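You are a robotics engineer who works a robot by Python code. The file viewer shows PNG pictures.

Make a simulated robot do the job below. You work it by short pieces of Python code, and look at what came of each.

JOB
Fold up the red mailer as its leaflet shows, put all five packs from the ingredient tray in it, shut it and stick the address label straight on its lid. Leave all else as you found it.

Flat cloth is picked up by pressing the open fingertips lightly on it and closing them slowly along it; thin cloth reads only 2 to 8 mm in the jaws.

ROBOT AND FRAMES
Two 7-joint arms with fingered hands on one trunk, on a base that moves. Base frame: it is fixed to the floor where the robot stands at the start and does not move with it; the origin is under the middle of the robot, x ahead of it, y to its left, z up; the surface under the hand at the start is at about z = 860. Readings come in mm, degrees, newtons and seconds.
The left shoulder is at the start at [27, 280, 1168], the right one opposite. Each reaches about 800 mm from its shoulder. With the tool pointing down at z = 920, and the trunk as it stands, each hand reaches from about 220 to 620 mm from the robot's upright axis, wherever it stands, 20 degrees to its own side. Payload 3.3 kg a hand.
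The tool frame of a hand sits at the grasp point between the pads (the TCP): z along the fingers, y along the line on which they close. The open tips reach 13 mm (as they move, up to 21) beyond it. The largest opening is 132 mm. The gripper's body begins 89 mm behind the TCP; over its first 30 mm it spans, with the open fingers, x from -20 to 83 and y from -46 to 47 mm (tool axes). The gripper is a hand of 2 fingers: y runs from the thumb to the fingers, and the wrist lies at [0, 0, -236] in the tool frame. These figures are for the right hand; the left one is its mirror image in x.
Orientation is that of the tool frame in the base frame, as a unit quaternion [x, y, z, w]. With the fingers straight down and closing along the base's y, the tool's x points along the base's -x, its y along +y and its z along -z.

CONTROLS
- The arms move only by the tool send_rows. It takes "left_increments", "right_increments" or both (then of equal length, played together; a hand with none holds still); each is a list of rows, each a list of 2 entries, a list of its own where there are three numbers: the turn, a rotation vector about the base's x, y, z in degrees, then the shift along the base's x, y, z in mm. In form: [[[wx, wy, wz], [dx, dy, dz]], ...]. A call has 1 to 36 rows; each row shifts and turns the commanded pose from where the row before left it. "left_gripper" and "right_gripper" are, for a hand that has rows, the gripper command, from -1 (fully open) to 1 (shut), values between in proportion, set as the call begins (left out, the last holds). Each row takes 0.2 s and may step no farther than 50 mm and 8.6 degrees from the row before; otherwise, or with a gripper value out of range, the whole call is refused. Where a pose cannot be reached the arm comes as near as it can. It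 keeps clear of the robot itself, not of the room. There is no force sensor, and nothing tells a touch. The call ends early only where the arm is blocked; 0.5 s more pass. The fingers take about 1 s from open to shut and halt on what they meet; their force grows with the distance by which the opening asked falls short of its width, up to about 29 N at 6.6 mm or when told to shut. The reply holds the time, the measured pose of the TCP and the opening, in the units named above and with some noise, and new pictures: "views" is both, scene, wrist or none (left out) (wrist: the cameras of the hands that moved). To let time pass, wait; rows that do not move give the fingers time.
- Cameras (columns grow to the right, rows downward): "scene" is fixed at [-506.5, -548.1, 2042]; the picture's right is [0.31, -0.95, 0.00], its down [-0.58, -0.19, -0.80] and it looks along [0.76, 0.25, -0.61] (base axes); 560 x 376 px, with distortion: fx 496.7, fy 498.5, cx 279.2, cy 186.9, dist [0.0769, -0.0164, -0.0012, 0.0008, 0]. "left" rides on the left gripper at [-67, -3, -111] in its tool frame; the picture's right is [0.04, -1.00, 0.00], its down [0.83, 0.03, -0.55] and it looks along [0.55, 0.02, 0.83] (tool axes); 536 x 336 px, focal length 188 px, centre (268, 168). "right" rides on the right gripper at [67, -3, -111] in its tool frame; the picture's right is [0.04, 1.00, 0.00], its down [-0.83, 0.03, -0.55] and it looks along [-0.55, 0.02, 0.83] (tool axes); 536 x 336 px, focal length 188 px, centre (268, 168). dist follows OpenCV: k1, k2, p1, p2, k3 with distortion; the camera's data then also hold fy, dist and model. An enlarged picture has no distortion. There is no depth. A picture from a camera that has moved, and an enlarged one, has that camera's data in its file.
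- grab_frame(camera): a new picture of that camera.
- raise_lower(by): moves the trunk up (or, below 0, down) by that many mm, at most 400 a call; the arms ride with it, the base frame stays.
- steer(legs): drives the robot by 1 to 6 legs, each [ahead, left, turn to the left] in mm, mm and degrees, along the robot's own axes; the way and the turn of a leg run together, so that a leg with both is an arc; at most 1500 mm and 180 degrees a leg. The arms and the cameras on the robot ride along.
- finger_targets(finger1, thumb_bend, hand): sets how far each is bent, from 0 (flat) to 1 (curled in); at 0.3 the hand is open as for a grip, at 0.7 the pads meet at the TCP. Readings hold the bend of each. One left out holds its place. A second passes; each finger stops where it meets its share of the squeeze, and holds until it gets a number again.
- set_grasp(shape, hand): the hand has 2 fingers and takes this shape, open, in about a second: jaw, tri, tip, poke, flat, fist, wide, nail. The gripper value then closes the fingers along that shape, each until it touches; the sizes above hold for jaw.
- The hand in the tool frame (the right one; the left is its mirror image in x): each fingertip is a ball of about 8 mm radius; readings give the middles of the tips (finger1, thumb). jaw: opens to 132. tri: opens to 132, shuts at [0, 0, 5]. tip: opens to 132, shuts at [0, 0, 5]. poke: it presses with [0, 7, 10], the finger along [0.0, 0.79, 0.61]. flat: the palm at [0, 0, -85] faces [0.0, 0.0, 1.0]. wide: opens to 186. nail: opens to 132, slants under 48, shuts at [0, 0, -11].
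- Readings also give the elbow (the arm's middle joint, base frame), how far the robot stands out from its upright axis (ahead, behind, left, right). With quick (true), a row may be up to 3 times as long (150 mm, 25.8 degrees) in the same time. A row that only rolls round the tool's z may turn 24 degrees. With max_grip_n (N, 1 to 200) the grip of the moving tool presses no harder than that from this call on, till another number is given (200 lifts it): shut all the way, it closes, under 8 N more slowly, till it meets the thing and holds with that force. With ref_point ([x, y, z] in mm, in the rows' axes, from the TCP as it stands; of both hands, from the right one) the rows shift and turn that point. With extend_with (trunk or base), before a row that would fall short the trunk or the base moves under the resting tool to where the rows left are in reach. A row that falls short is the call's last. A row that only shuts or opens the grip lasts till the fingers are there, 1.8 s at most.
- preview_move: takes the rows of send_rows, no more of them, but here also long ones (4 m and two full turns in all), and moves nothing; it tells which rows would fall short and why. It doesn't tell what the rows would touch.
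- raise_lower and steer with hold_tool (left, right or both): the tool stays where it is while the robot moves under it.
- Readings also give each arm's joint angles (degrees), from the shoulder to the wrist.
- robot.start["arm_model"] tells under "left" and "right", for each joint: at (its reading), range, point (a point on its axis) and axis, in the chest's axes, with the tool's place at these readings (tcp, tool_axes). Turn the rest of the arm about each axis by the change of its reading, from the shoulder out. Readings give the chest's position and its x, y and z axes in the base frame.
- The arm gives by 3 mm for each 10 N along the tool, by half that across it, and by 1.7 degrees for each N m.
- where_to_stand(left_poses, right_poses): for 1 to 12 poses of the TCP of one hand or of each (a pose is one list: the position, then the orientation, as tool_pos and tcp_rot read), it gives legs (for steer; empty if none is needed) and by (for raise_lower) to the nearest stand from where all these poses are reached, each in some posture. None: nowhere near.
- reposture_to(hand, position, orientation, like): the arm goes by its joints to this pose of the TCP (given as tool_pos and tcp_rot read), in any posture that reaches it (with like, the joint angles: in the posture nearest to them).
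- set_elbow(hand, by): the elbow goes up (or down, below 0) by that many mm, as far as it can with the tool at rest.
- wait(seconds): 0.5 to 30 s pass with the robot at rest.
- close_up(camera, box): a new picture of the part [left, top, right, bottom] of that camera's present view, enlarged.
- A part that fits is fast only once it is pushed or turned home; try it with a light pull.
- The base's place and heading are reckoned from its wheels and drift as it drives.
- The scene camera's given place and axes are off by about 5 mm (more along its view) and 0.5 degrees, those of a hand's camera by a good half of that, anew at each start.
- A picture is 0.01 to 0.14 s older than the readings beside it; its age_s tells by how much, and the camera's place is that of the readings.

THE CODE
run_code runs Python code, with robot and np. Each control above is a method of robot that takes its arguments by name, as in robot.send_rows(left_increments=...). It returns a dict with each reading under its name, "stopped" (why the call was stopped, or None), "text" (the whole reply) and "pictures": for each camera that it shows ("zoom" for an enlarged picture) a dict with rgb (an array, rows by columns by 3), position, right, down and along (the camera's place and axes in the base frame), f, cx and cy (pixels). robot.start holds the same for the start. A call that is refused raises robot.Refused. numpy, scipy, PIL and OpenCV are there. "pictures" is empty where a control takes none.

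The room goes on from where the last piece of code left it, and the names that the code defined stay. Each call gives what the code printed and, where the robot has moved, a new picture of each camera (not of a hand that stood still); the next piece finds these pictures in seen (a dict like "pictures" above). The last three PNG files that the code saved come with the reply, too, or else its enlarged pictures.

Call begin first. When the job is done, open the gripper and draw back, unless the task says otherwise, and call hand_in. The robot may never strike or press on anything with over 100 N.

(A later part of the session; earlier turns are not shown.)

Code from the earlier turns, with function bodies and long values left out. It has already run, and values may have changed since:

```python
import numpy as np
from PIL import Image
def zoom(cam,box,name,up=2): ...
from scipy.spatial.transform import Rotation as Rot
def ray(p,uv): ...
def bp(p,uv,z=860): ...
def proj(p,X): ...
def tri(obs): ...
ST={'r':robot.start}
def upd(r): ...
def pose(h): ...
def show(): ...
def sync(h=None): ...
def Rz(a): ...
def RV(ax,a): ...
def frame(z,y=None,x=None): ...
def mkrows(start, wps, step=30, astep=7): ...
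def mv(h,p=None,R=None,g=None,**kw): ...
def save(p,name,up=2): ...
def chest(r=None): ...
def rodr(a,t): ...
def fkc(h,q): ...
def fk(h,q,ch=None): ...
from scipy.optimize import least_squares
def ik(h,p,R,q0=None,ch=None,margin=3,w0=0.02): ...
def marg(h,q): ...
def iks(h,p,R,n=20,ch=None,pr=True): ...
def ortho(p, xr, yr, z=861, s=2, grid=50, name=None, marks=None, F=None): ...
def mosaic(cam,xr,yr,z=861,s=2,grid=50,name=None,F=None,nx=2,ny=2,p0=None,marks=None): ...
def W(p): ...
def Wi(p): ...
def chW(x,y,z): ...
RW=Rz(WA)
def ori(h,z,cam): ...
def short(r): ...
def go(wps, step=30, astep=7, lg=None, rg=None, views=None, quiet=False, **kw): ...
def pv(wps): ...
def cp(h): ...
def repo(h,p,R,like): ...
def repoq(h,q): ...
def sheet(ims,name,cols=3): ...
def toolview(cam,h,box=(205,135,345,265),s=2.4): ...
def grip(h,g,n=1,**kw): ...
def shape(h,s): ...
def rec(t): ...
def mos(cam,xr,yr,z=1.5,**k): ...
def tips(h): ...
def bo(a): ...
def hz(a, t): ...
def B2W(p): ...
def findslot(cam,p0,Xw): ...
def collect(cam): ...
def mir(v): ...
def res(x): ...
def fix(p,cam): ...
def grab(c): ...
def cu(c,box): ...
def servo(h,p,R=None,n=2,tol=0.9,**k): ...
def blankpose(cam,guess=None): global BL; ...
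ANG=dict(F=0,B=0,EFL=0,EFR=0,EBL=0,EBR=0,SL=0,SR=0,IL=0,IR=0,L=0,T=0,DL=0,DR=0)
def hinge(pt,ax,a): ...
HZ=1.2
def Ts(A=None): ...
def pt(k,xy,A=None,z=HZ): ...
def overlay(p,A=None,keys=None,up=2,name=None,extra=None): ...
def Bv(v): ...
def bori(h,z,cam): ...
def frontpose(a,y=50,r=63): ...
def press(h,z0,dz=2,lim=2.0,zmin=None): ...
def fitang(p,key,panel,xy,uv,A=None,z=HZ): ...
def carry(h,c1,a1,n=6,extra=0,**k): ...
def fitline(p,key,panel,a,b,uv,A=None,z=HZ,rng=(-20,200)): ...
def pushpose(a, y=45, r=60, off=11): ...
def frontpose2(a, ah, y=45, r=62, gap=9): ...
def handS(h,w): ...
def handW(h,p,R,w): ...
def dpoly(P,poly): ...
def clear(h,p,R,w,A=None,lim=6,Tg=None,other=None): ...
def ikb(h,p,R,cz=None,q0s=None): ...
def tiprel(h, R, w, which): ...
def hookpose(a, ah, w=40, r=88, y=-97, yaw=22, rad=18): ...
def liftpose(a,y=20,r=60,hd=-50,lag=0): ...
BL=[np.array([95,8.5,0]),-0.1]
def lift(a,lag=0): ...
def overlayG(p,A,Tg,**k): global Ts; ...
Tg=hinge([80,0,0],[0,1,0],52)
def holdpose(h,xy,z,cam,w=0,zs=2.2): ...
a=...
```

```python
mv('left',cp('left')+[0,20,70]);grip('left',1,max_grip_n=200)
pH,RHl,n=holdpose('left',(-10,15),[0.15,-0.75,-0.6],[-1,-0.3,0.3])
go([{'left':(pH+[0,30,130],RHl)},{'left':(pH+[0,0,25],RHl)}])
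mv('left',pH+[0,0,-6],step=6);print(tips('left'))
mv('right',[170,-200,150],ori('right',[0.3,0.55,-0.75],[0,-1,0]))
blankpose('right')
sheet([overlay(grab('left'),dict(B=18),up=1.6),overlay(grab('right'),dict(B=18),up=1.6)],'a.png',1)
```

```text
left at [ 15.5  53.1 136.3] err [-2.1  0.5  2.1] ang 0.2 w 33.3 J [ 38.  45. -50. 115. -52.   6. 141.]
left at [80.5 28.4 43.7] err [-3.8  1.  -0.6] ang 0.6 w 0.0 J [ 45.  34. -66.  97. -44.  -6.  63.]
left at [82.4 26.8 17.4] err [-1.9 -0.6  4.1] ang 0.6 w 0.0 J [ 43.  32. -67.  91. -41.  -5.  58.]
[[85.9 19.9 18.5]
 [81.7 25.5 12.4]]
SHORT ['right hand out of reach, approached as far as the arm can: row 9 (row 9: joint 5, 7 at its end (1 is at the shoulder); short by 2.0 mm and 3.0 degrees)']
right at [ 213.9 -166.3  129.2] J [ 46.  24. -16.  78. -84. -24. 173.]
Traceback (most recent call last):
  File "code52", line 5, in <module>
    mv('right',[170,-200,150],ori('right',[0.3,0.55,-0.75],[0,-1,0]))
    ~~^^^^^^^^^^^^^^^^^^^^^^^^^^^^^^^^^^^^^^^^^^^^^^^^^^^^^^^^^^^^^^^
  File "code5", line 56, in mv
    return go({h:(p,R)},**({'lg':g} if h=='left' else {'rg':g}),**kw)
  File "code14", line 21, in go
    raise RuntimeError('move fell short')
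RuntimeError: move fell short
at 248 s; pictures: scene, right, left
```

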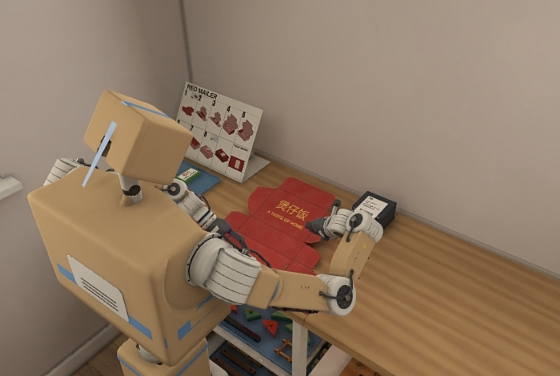

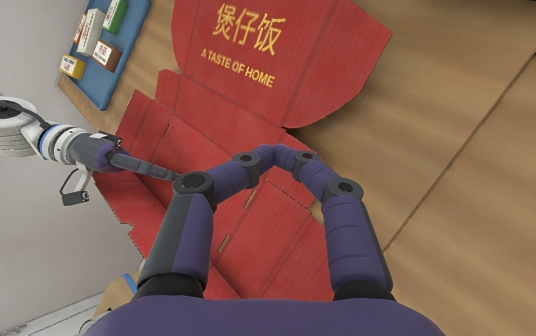

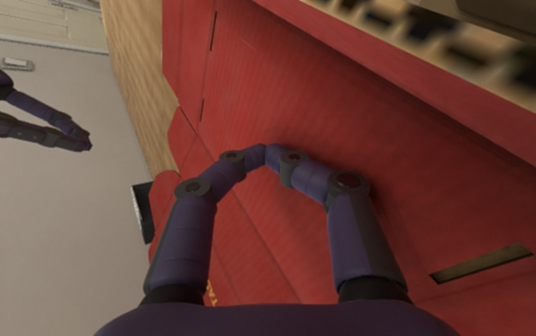

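```python
def curq(h): return np.array(ST['r'][h+'_joint angles'],float)
def jpath(h,p,R,n=6,q1=None,pr=True):
    # waypoints: straight in position, orientation taken from a joint-space blend (picks the right way round)
    q0=curq(h);best=None
    for d7 in(0,120,-120,240,-240):
        qq=q0.copy();qq[6]=np.clip(qq[6]+d7,-165,165)
        q,e=ik(h,W(p),R,qq if q1 is None else q1,margin=6,w0=0.01)
        sc=e*50+np.abs(q-q0)[:6].sum()*0.3-marg(h,q)*0.5
        if best is None or sc<best[0]: best=(sc,q,e)
    q=best[1]
    if pr: print('jpath',h,np.round(q),'e %.1f'%best[2])
    p0=cp(h);w=[]
    for s_ in np.linspace(0,1,n+1)[1:-1]:
        w.append({h:(p0*(1-s_)+np.array(p)*s_,Rot.from_matrix(fk(h,q0*(1-s_)+q*s_)[1]))})
    return w+[{h:(np.array(p,float),R)}]
def jmv(h,p,R,g=None,n=4,**k): return go(jpath(h,p,R,n),**({'lg':g} if h=='left' else {'rg':g}),**k)
jmv('right',[190,-230,110],ori('right',hz(75,25),[0,0,1]),g=0.3)
blankpose('right')
sheet([overlay(grab('left'),dict(B=18),up=1.6),overlay(grab('right'),dict(B=18),up=1.6)],'a.png',1)
```

```text
jpath right [ 54.  36. -39.  42. -78.  26.  95.] e 0.0
right at [ 188.4 -227.4  109.4] err [-1.6  2.6 -0.6] ang 0.4 w 46.2 J [ 52.  42. -46.  57. -66.  31. 108.]
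blank [91.8 10.4] -0.2 n 3
at 251 s; pictures: scene, right, a.png
```

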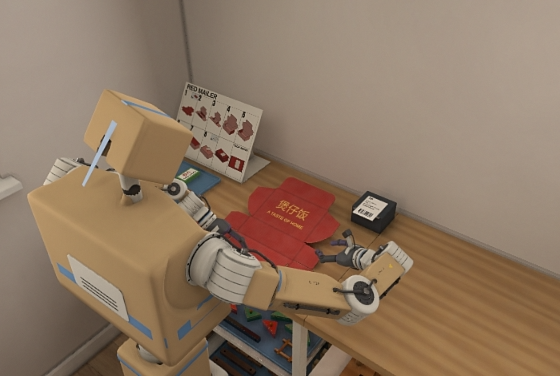

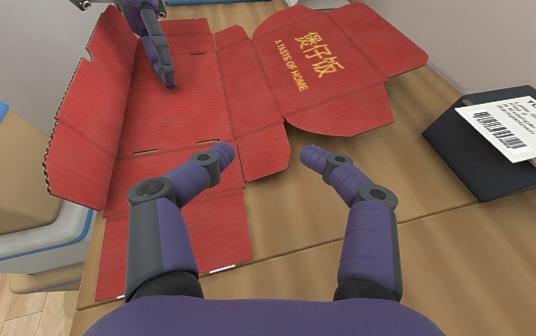

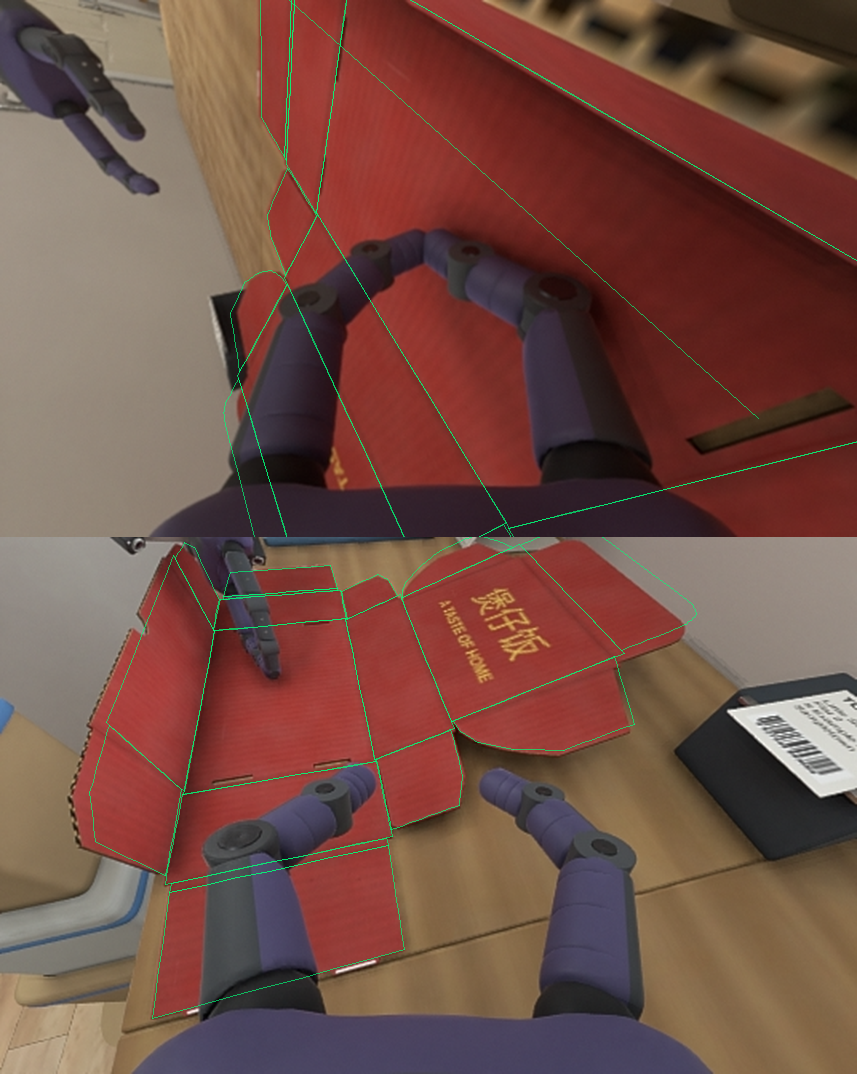

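```python
ANG.update(B=18,L=-6,F=86)
def hookpose(a,ah,w=46,r=88,y=-97,yaw=15,rad=12,off=9.2):
    z=hz(90-yaw,rad);cam=np.array([0,0,1.])
    Rr=RV([0,-1,0],ah-90);R=bori('right',Rr.apply(z),Rr.apply(cam))
    ball=B2W(np.array([80,y,HZ])+RV([0,-1,0],a).apply([r,0,-off]))
    yv=(RW.inv()*R).apply([0,1,0]);which='f' if yv@Bv(Rr.apply([1,0,0]))>0 else 't'
    return ball-tiprel('right',R,w,which),R
for yaw,rad,ah in((15,12,70),(18,18,72),(22,22,75),(22,20,80)):
    print(yaw,rad,ah)
    for y in(-200,-160,-130,-97):
        p,R=hookpose(18,ah,y=y,yaw=yaw,rad=rad,off=14,r=86);print('  ',p,clear('right',p,R,46,lim=3))
    print(ikb('right',p,R),ikb('right',p,R,370))
print(clear('left',Wi(pose('left')[0]),pose('left')[1],0,dict(F=91),lim=12))
```

```text
15 12 70
   [ 228.2 -186.8   26.1] {}
   [ 228.4 -146.8   26.1] {}
   [ 228.5 -116.8   26.1] {}
   [228.6 -83.8  26.1] {'DR:f1': -5.2, 'DR:f2': -0.4}
None ('m15', [54, -5, 78, 18, -38, -84, 26])
18 18 72
   [ 228.3 -185.    25.5] {}
   [ 228.4 -145.    25.5] {}
   [ 228.5 -115.    25.5] {'DR:f2': 1.7}
   [228.6 -82.   25.5] {'DR:f1': -7.9, 'DR:f2': -6.0}
('m11', [56, -5, 78, 13, 6, -76, -16]) ('m23', [63, 22, -83, 43, -32, 44, 148])
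22 22 75
   [ 228.3 -182.8   24.2] {}
   [ 228.4 -142.8   24.2] {}
   [ 228.5 -112.8   24.2] {'DR:f2': -0.6, 'DR:f3': 2.7}
   [228.7 -79.8  24.2] {'L:f2': 2.1, 'L:f3': 2.7, 'DR:f1': -3.5, 'DR:f2': -9.6, 'DR:f3': 2.7}
('m24', [59, 13, -74, 26, -41, 40, 131]) ('m33', [57, 21, -59, 47, -51, 23, 132])
22 20 80
   [ 227.5 -182.8   21.4] {}
   [ 227.6 -142.8   21.4] {}
   [ 227.7 -112.8   21.4] {'DR:f2': -0.6, 'DR:f3': 2.3}
   [227.9 -79.8  21.4] {'L:f2': 2.1, 'L:f3': 2.3, 'DR:f1': -3.2, 'DR:f2': -9.9, 'DR:f3': 2.3}
('m35', [55, 18, -78, 38, -27, 39, 137]) ('m32', [56, 27, -70, 56, -33, 27, 140])
{'floor:ftip': 9.7, 'floor:t1': 7.1, 'floor:t2': -0.4, 'floor:t3': -1.5, 'floor:ttip': -2.3, 'F:cam': 7.3, 'table:t1': 9.5, 'table:t2': 2.0, 'table:t3': 0.9, 'table:ttip': 0.1}
at 251 s; pictures: none, as the robot has not moved
```

```python
def hk(a,w=46,**k):
    return hookpose(a,np.interp(a,[18,60,90,140],[78,82,92,130]),w=w,yaw=np.interp(a,[18,60,90,140],[22,18,12,8]),rad=np.interp(a,[18,60,90,140],[19,10,6,6]),**{'r':86,**k})
for a in(30,45,60,75,90,105): p,R=hk(a);print(a,clear('right',p,R,46,dict(B=a,L=0),lim=1))
pv([{'right':hk(18,y=-190,off=14)},{'right':hk(18,off=14)}]+[{'right':hk(a)} for a in(30,45,60,75,90,105)])
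go([{'right':hk(18,y=-190,off=14)}]);go([{'right':hk(18,off=14)}],step=12,views='wrist')
a_=Image.fromarray(grab('right')['rgb'])
go([{'right':hk(a)} for a in np.arange(24,61,6)],step=10)
sheet([a_,overlay(grab('right'),dict(B=60,L=-3),up=1.6)],'a.png',1)
```

```text
30 {'L:f3': 0.8, 'L:ftip': -0.0, 'DR:f1': -5.0, 'DR:f2': -7.9}
45 {'L:ftip': 0.0, 'DR:f1': -7.1, 'DR:f2': -2.6}
60 {'L:ftip': -0.0, 'DR:f1': -4.1}
75 {'L:ftip': 0.0, 'DR:f1': 0.2}
90 {'L:ftip': -0.0}
105 {'L:ftip': -0.0}
PV: every row is in reach
right at [ 226.5 -168.3   21.7] err [-1.3  4.6 -0.7] ang 0.6 w 46.0 J [ 58.  20. -76.  20. -44.  53. 121.]
right at [226.4 -77.6  22.4] err [-1.7  2.2  0. ] ang 0.5 w 46.5 J [ 54.  12. -52.  22. -54.  30. 108.]
right at [190.6 -80.3  75.2] err [-1.3  1.8 -1.1] ang 0.5 w 49.1 J [ 38.  19. -27.  52. -62.  19. 104.]
at 256 s; pictures: scene, right, a.png
```

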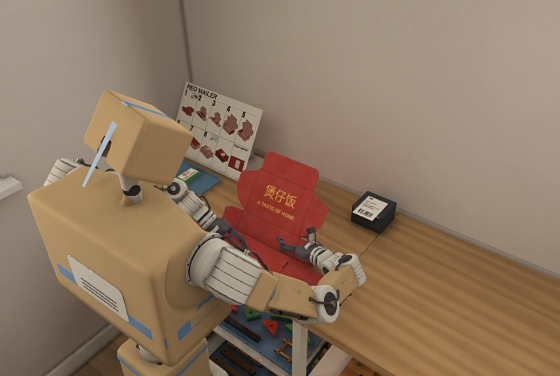

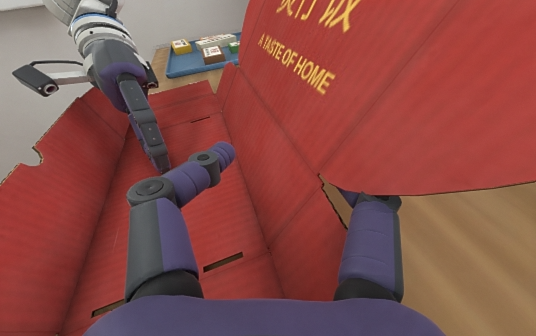

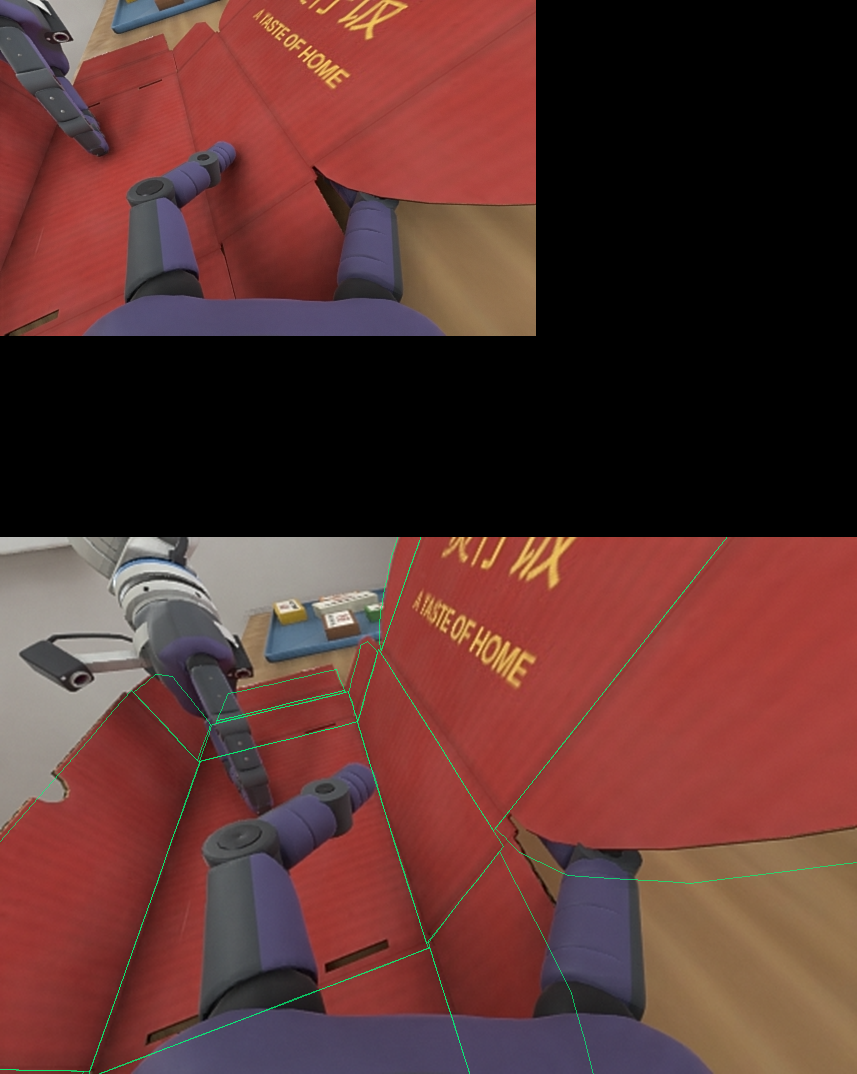

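```python
go([{'right':hk(a,r=84)} for a in np.arange(66,109,6)],step=10)
sheet([overlay(grab('left'),dict(B=105,L=3),up=1.6),overlay(grab('right'),dict(B=105,L=3),up=1.6)],'a.png',1)
```

```text
right at [123.6 -83.2  76.9] err [-0.3  2.8  0.9] ang 0.5 w 45.6 J [ 29.  24. -31.  59. -61.  33.  79.]
at 259 s; pictures: scene, right, a.png
```

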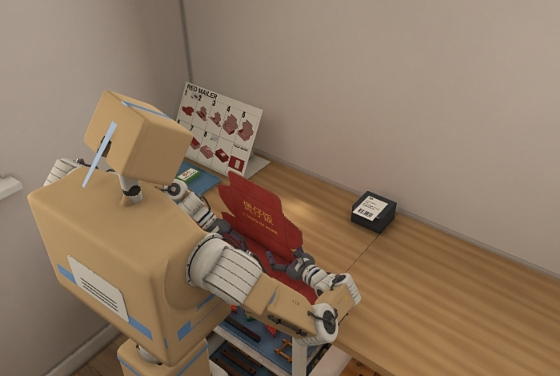

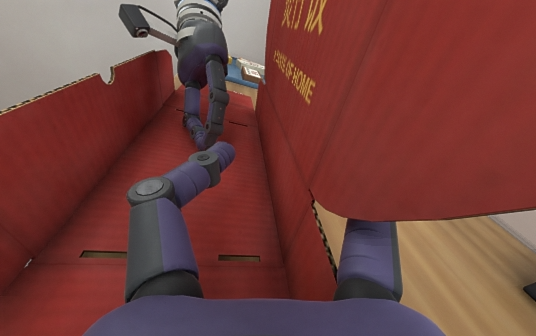

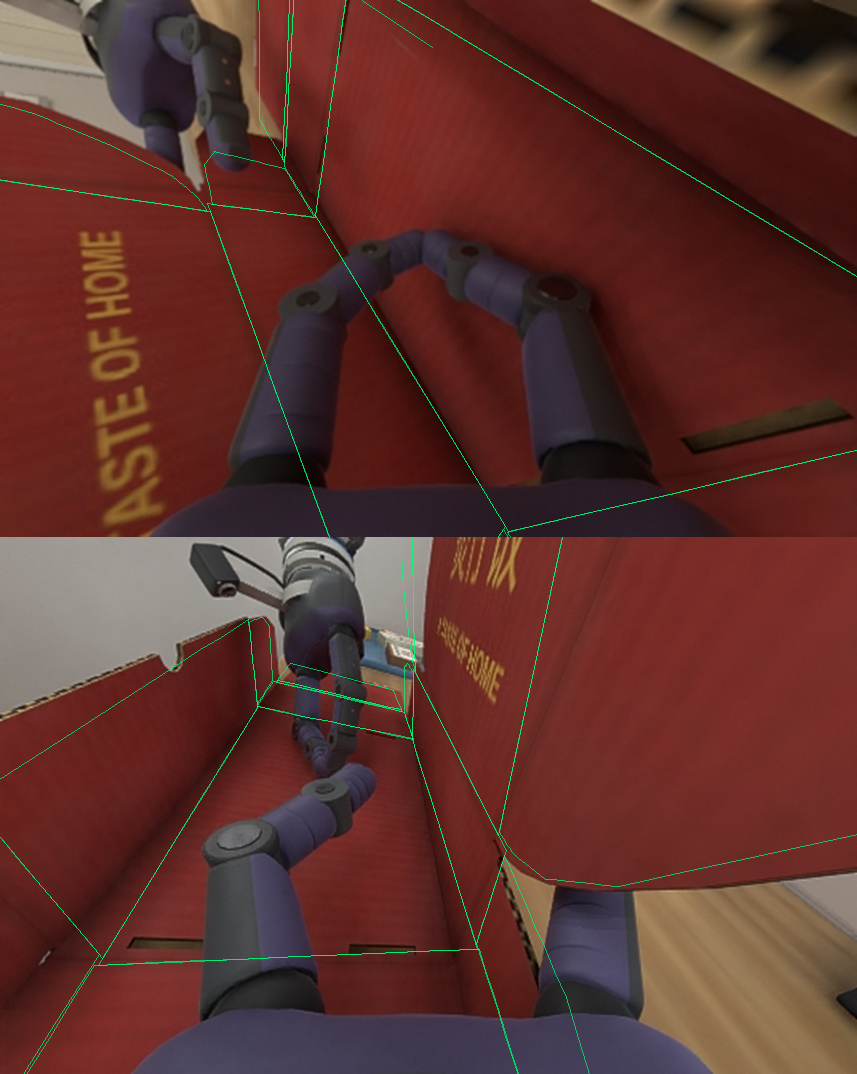

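```python
go([{'right':hk(a,r=84)} for a in (102,96,90,84)],step=10)
mos('right',(-20,200),(-160,200),name='a.png',s=2.5,nx=1,ny=1,grid=20)
blankpose('right',[91,12,-5])
sheet([overlay(grab('left'),dict(B=80,L=0),up=1.6),overlay(grab('right'),dict(B=80,L=0),up=1.6)],'b.png',1)
```

```text
right at [158.2 -82.3  83.9] err [ 0.1  2.3 -0.5] ang 0.6 w 45.6 J [ 34.  21. -28.  55. -64.  27.  94.]
blank [84.4  8.2] -3.8 n 2
at 260 s; pictures: scene, right, a.png, b.png
```

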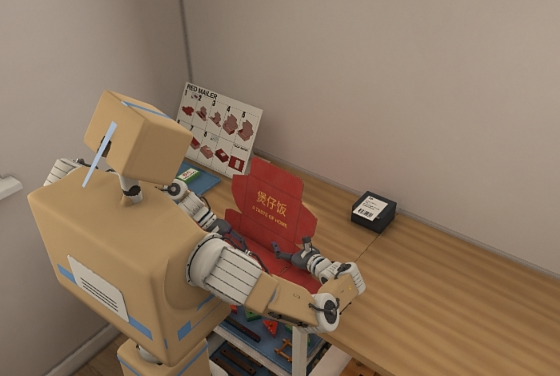

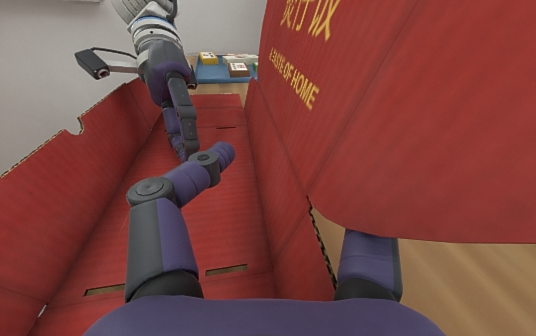

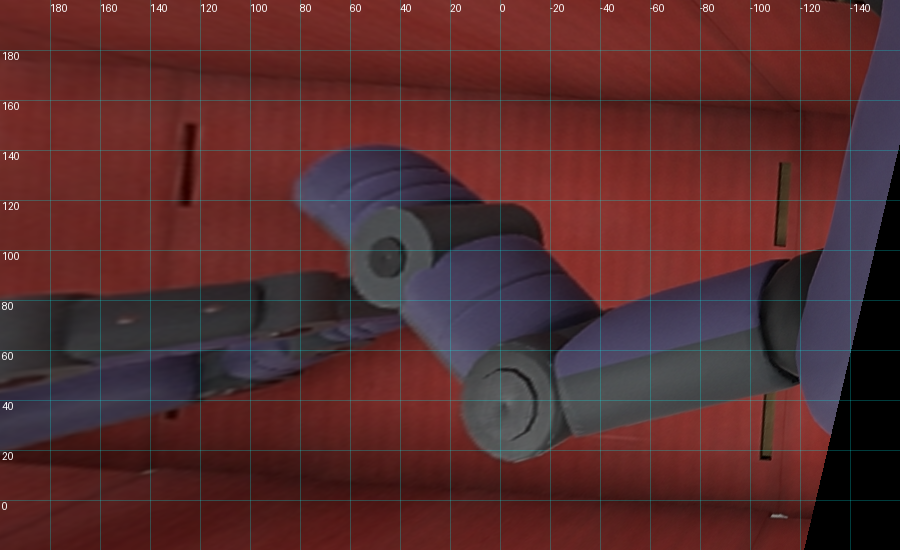

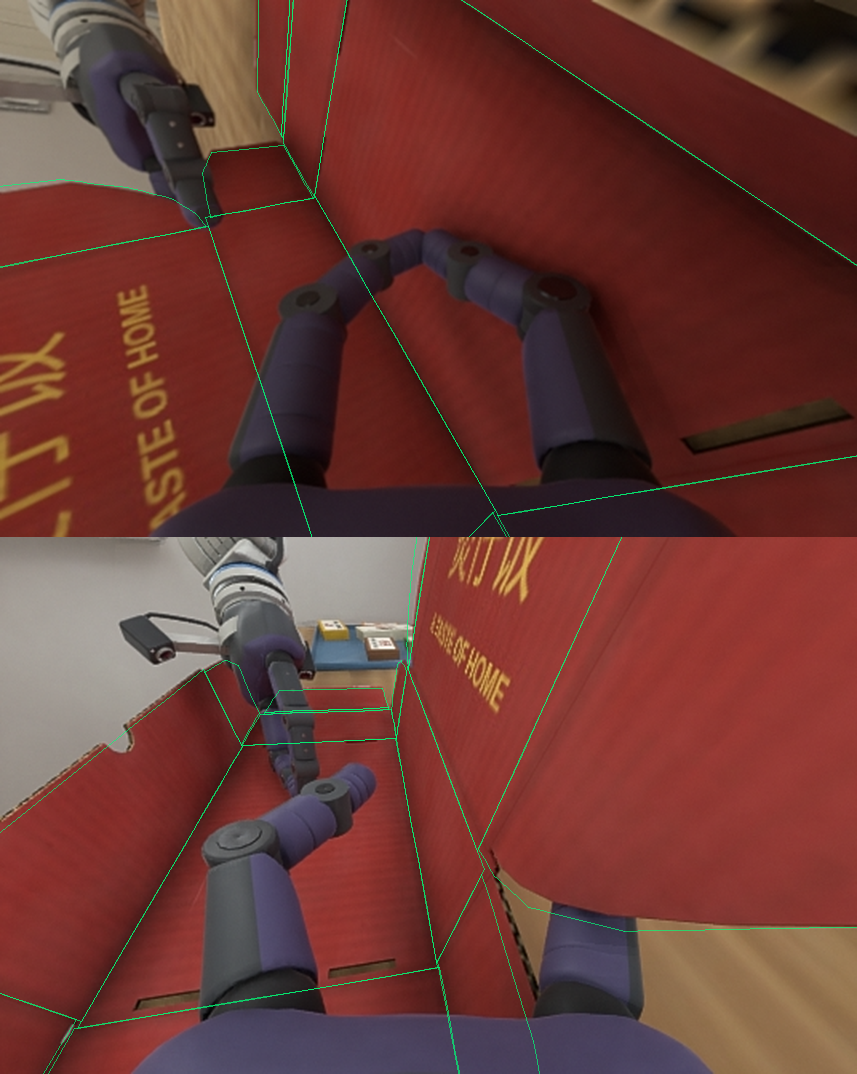

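```python
ANG.update(B=80,L=0,F=88)
def bpinch(a,r=68,y=-104,yaw=5,rad=16,lag=0):
    Rr=RV([0,-1,0],a-90-lag);z=Rr.apply(hz(90-yaw,rad));R=bori('right',z,Rr.apply([0,0,1.]))
    tip=np.array([80,y,HZ])+RV([0,-1,0],a).apply([r,0,0])
    return B2W(tip-5*z),R
for rad,yaw in((16,5),(10,3),(22,3)):
  print(rad,yaw)
  for a in(88,110,125,140):
    p,R=bpinch(a,rad=rad,yaw=yaw);print('  ',a,p,clear('right',p,R,2,dict(B=a),lim=3))
  pv([{'right':bpinch(a,rad=rad,yaw=yaw)} for a in (88,100,110,120,130,140)])
```

```text
16 5
   88 [ 159.  -105.8   70.6] {'B:ftip': -0.2, 'B:ttip': -0.2, 'DR:cam': -1.0}
   110 [ 132.9 -104.1   66.3] {'B:ftip': -0.2, 'B:ttip': -0.2, 'DR:cam': -1.0}
   125 [ 116.9 -103.    57.8] {'B:ftip': -0.2, 'B:ttip': -0.2, 'DR:cam': -1.0}
   140 [ 103.7 -102.1   45.5] {'B:ftip': -0.2, 'B:ttip': -0.2, 'DR:cam': -1.0}
PV: every row is in reach
10 3
   88 [ 159.1 -105.9   70. ] {'B:ftip': -0.2, 'B:ttip': -0.2}
   110 [ 133.2 -104.2   65.8] {'B:ftip': -0.2, 'B:ttip': -0.2}
   125 [ 117.3 -103.2   57.5] {'B:ftip': -0.2, 'B:ttip': -0.2}
   140 [ 104.2 -102.3   45.3] {'B:ftip': -0.2, 'B:ttip': -0.2}
PV: every row is in reach
22 3
   88 [ 159.2 -105.7   71. ] {'B:ftip': -0.2, 'B:ttip': -0.2, 'DR:cam': -12.1}
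   110 [ 132.9 -103.9   66.8] {'B:ftip': -0.2, 'B:ttip': -0.2, 'DR:cam': -12.1}
   125 [ 116.8 -102.8   58.3] {'B:ftip': -0.2, 'B:ttip': -0.2, 'DR:cam': -12.1}
   140 [ 103.4 -101.9   45.9] {'B:ftip': -0.2, 'B:ttip': -0.2, 'DR:cam': -12.1}
PV: every row is in reach
at 260 s; pictures: scene
```

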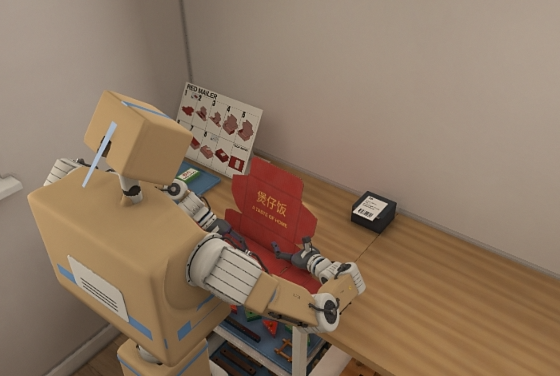

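```python
def bp_(a,**k): return bpinch(a,rad=10,yaw=3,**k)
go([{'right':bp_(88,r=76,y=-100)}],rg=0.75,step=8);servo('right',*bp_(88),n=1)
grip('right',1,n=3,max_grip_n=200);print(ST['r']['right_width'],tips('right'))
off=cp('right')-bp_(88)[0]
def bq(a,r): p,R=bp_(a,r=r);return p+off,R
mv('right',*bq(88,62),step=3)
go([{'left':(cp('left')+[0,10,25],None)},{'left':(cp('left')+[-10,230,150],None)}],step=25)
go([{'right':bq(a,62)} for a in np.arange(94,121,6.5)],step=8)
print(tips('right'))
blankpose('right')
sheet([overlay(grab('left'),dict(B=120,L=5),up=1.6),overlay(grab('right'),dict(B=120,L=5),up=1.6)],'b.png',1)
```

```text
right at [158.9 -99.1  77. ] err [-0.8  2.8 -1. ] ang 0.5 w 20.1 J [ 50.  21. -48.  34. -69.  42.  89.]
right at [ 158.2 -104.5   70.8] err [-1.9  3.2  1.1] ang 0.5 w 17.8 J [ 51.  21. -54.  32. -67.  47.  89.]
right servo at [ 158.2 -104.5   70.8] cmd [ 160.1 -107.7   69.7]
6.7 [[ 170.1 -102.6   70. ]
 [ 156.4 -101.7   71. ]]
right at [ 160.2 -105.2   68.8] err [0.3 2.4 5.1] ang 1.0 w 6.7 J [ 52.  21. -57.  30. -65.  50.  90.]
left at [ 76.2 257.  162.3] err [ 2.  -0.4 -1. ] ang 0.2 w 0.0 J [ 52.  71. -54. 105. -57.  27.  62.]
right at [ 125.9 -100.2   66.1] err [-0.4  5.3 10.9] ang 1.4 w 6.1 J [ 32.  27. -36.  56. -60.  36.  64.]
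[[137.5 -98.6  71.9]
 [126.  -99.4  66.5]]
blank [81.6  9.5] -7.5 n 2
at 271 s; pictures: scene, right, left, b.png
```

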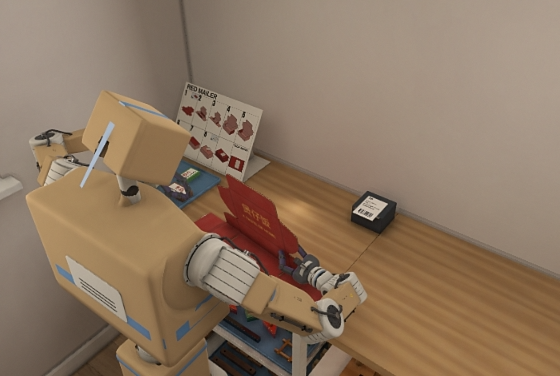

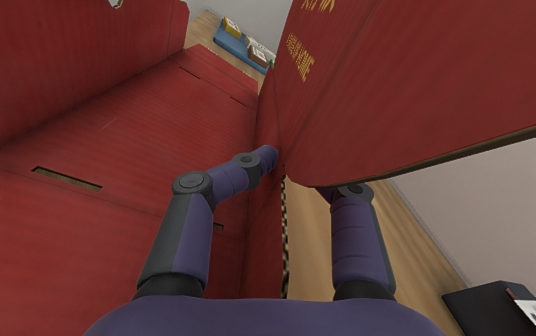

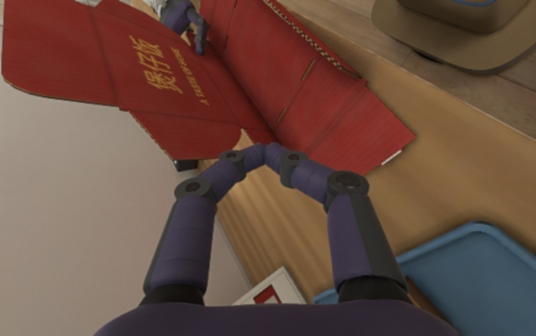

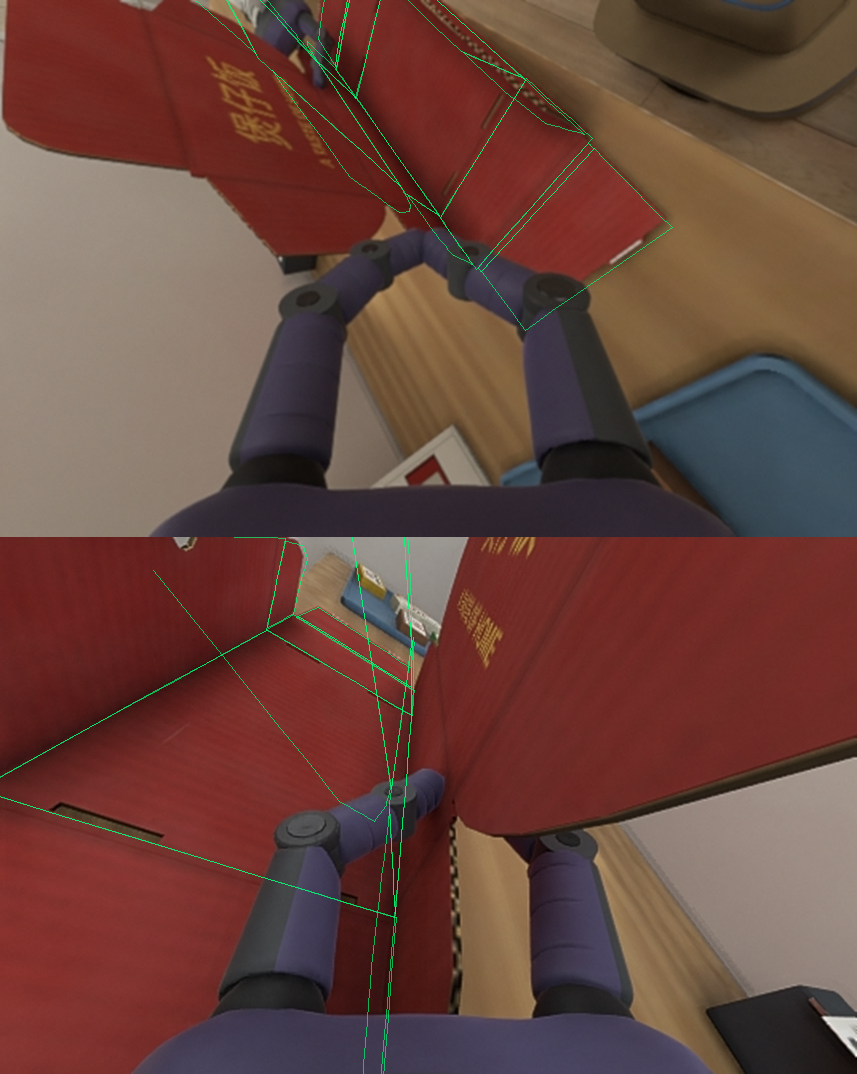

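```python
mv('right',cp('right')+[0,0,6],step=3)
def fitmodel(obs,free,x0=None,pr=True):
    # obs: (picture, panel, local xy, pixel); free: angle keys and/or 'x','y','a'
    global BL
    def setx(x):
        A={};c=BL0[0].copy();a=BL0[1]
        for k,v in zip(free,x):
            if k=='x':c[0]=v
            elif k=='y':c[1]=v
            elif k=='a':a=v
            else:A[k]=v
        return [c,a],A
    BL0=[BL[0].copy(),BL[1]]
    def f(x):
        global BL
        BL,A=setx(x);return np.concatenate([proj(p,W(pt(k,xy,A)))[0]-uv for p,k,xy,uv in obs])
    s=least_squares(f,[{'x':BL0[0][0],'y':BL0[0][1],'a':BL0[1]}.get(k,ANG.get(k)) for k in free])
    BL,A=setx(s.x);ANG.update(A)
    if pr: print(dict(zip(free,np.round(s.x,1))),'res',np.round(s.fun,1))
ANG.update(B=105,L=0)
pl=grab('left');pr_=grab('right');ps=cu('scene',[190,160,330,300])
overlay(pl,name='a.png');overlay(ps,name='b.png')
```

```text
right at [ 125.7 -100.3   67.6] err [-0.7  5.1  6.4] ang 1.1 w 6.0 J [ 31.  27. -35.  58. -60.  35.  65.]
at 272 s; pictures: scene, a.png, b.png
```

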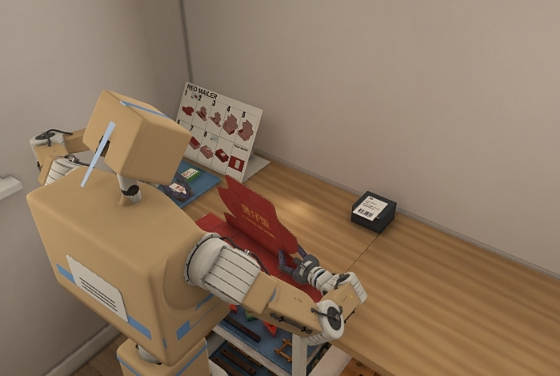

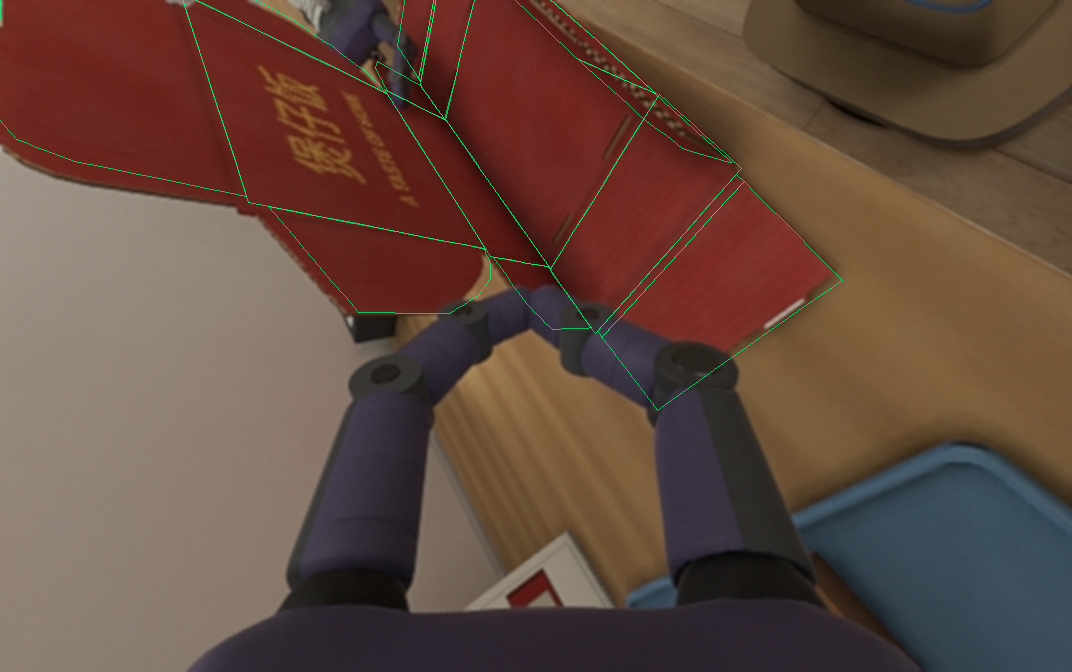

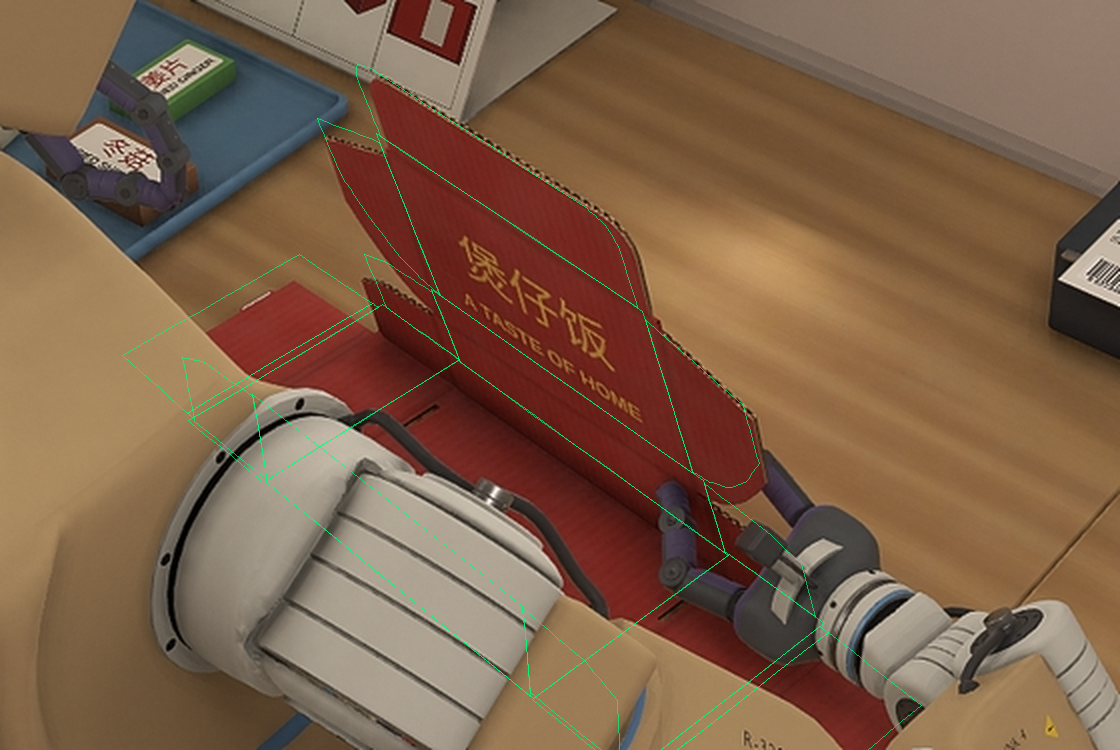

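```python
def wallang(h='right'):
    t=Rz(-BL[1]).apply(tips(h).mean(0)-BL[0]);return round(np.degrees(np.arctan2(t[2]-HZ,t[0]-80)),1),round(np.hypot(t[2]-HZ,t[0]-80),1),round(t[1],1)
print(wallang())
yy=wallang()[2]
go([{'right':bp_(a,r=64,y=yy-2,lag=l)} for a,l in ((112,-8),(118,-5),(124,-2))],step=6)
blankpose('right');print(wallang())
ANG['B']=wallang()[0]
overlay(grab('left'),name='a.png')
```

```text
(np.float64(103.7), np.float64(70.8), np.float64(-100.8))
right at [107.7 -97.2  61. ] err [-2.9  5.7  6.2] ang 0.9 w 6.0 J [ 21.  28. -29.  70. -54.  30.  63.]
blank [79.4  4.2] -7.9 n 3
(np.float64(117.3), np.float64(71.3), np.float64(-94.3))
at 273 s; pictures: scene, right, a.png
```

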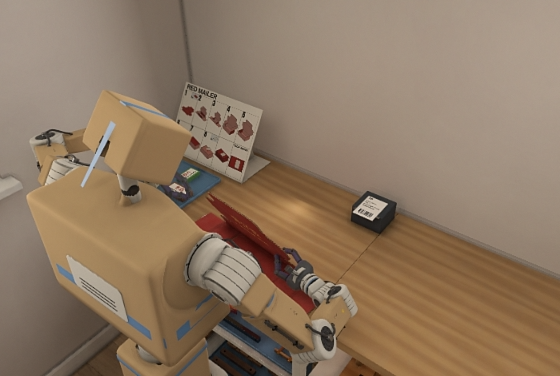

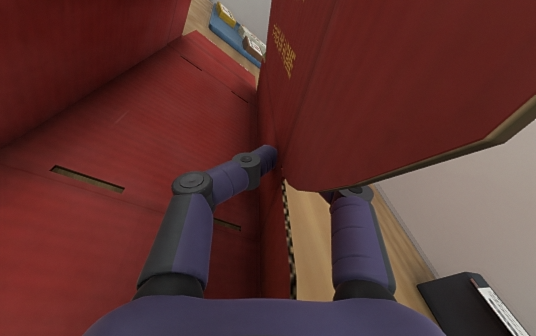

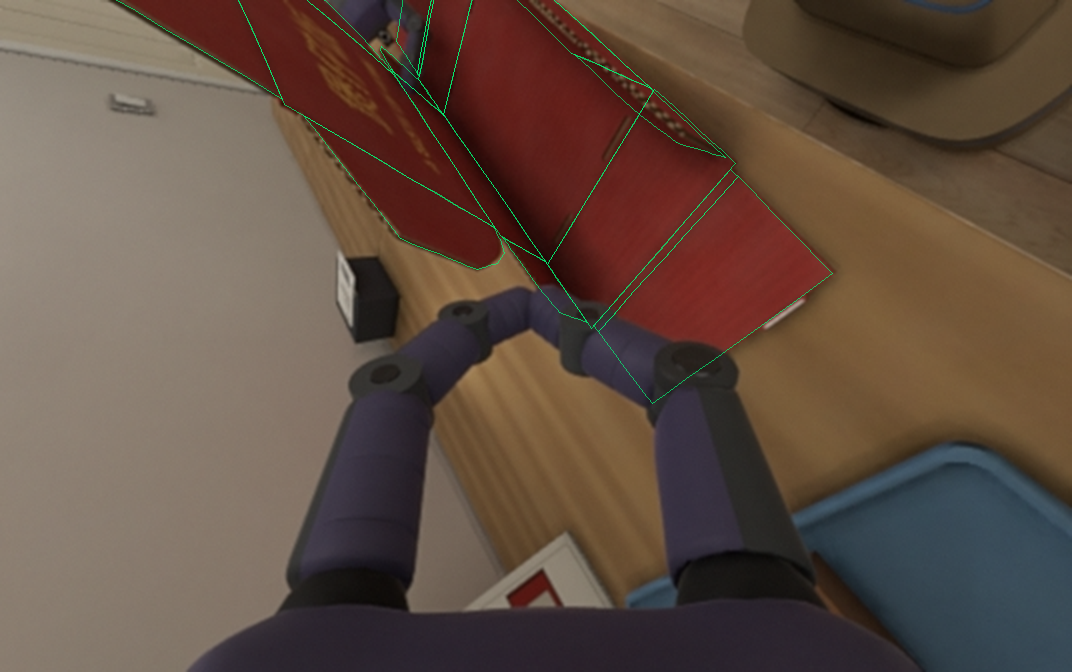

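```python
yy=wallang()[2]
go([{'right':bp_(a,r=65,y=yy-5,lag=l)} for a,l in ((129,0),(134,2),(139,4))],step=6)
blankpose('right');print(wallang())
ANG['B']=wallang()[0]
overlay(grab('left'),name='a.png')
```

```text
right at [ 93.6 -99.4  47.8] err [-1.3  3.8  3.5] ang 0.7 w 5.7 J [ 17.  29. -30.  71. -50.  32.  53.]
blank [80.9  3.9] -7.3 n 4
(np.float64(134.3), np.float64(71.1), np.float64(-98.6))
at 274 s; pictures: scene, right, a.png
```

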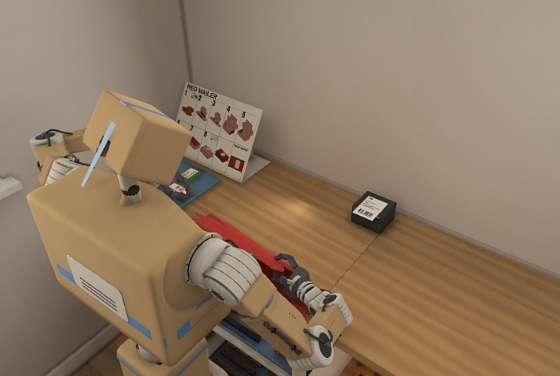

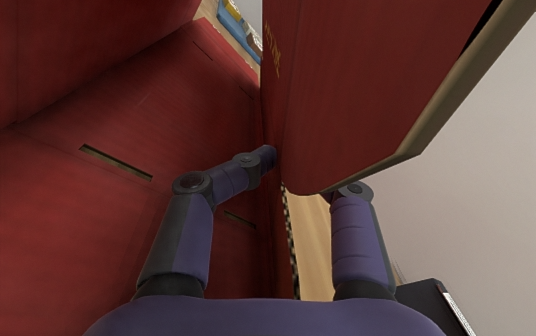

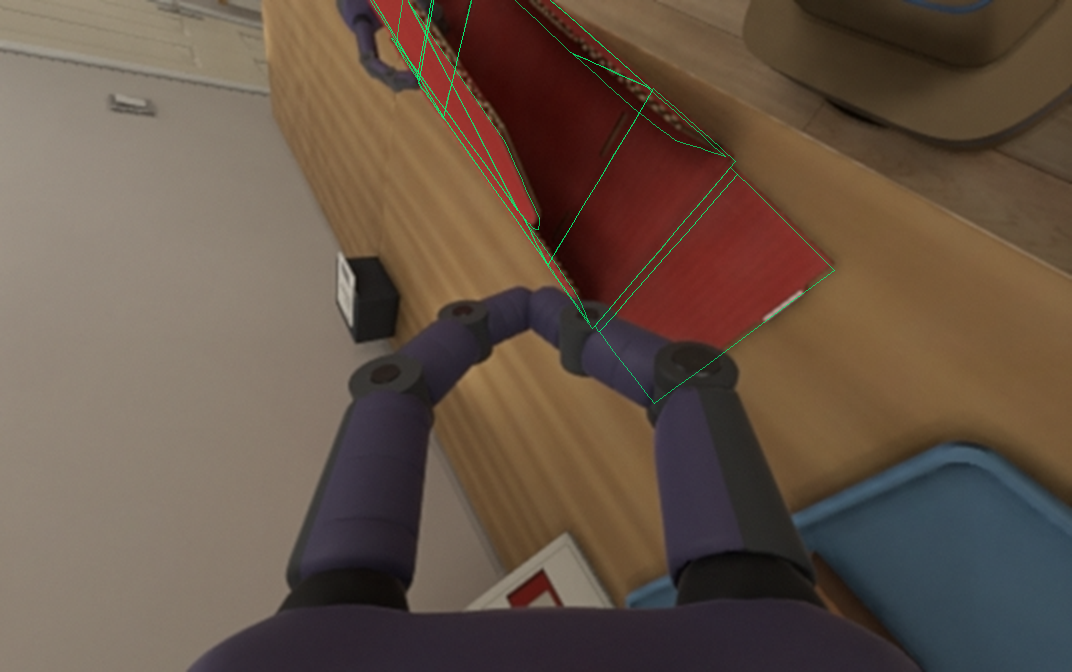

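```python
go([{'right':bp_(141,r=66,y=yy-5,lag=4)}],step=6);print(wallang())
go([{'right':bp_(a,r=r_,y=yy-5,lag=0)} for a,r_ in ((132,67),(124,67),(116,67),(108,68),(100,69),(92,70))],step=8)
grip('right',0.5,n=2)
mv('left',[60,260,130],bori('left',[0.1,-0.85,-0.5],[0,0.5,-1]) if 0 else None)
blankpose('right');ANG.update(B=90,L=0)
pl=grab('left');pr_=grab('right')
overlay(pl,name='a.png');overlay(pr_,name='b.png')
```

```text
right at [ 93.6 -99.1  47.5] err [-1.7  3.9  4.4] ang 0.7 w 5.7 J [ 18.  29. -31.  70. -50.  33.  51.]
(np.float64(134.4), np.float64(71.1), np.float64(-98.3))
right at [ 142.9 -106.5   73.2] err [-1.4  2.8  1.2] ang 0.6 w 5.6 J [ 35.  25. -30.  54. -68.  28.  90.]
left at [ 57.3 259.7 127.7] err [-2.7 -0.3 -2.3] ang 0.3 w 0.0 J [ 46.  72. -55. 105. -51.  26.  59.]
blank [81.6  0.4] -6.1 n 3
at 281 s; pictures: scene, right, left, a.png, b.png
```

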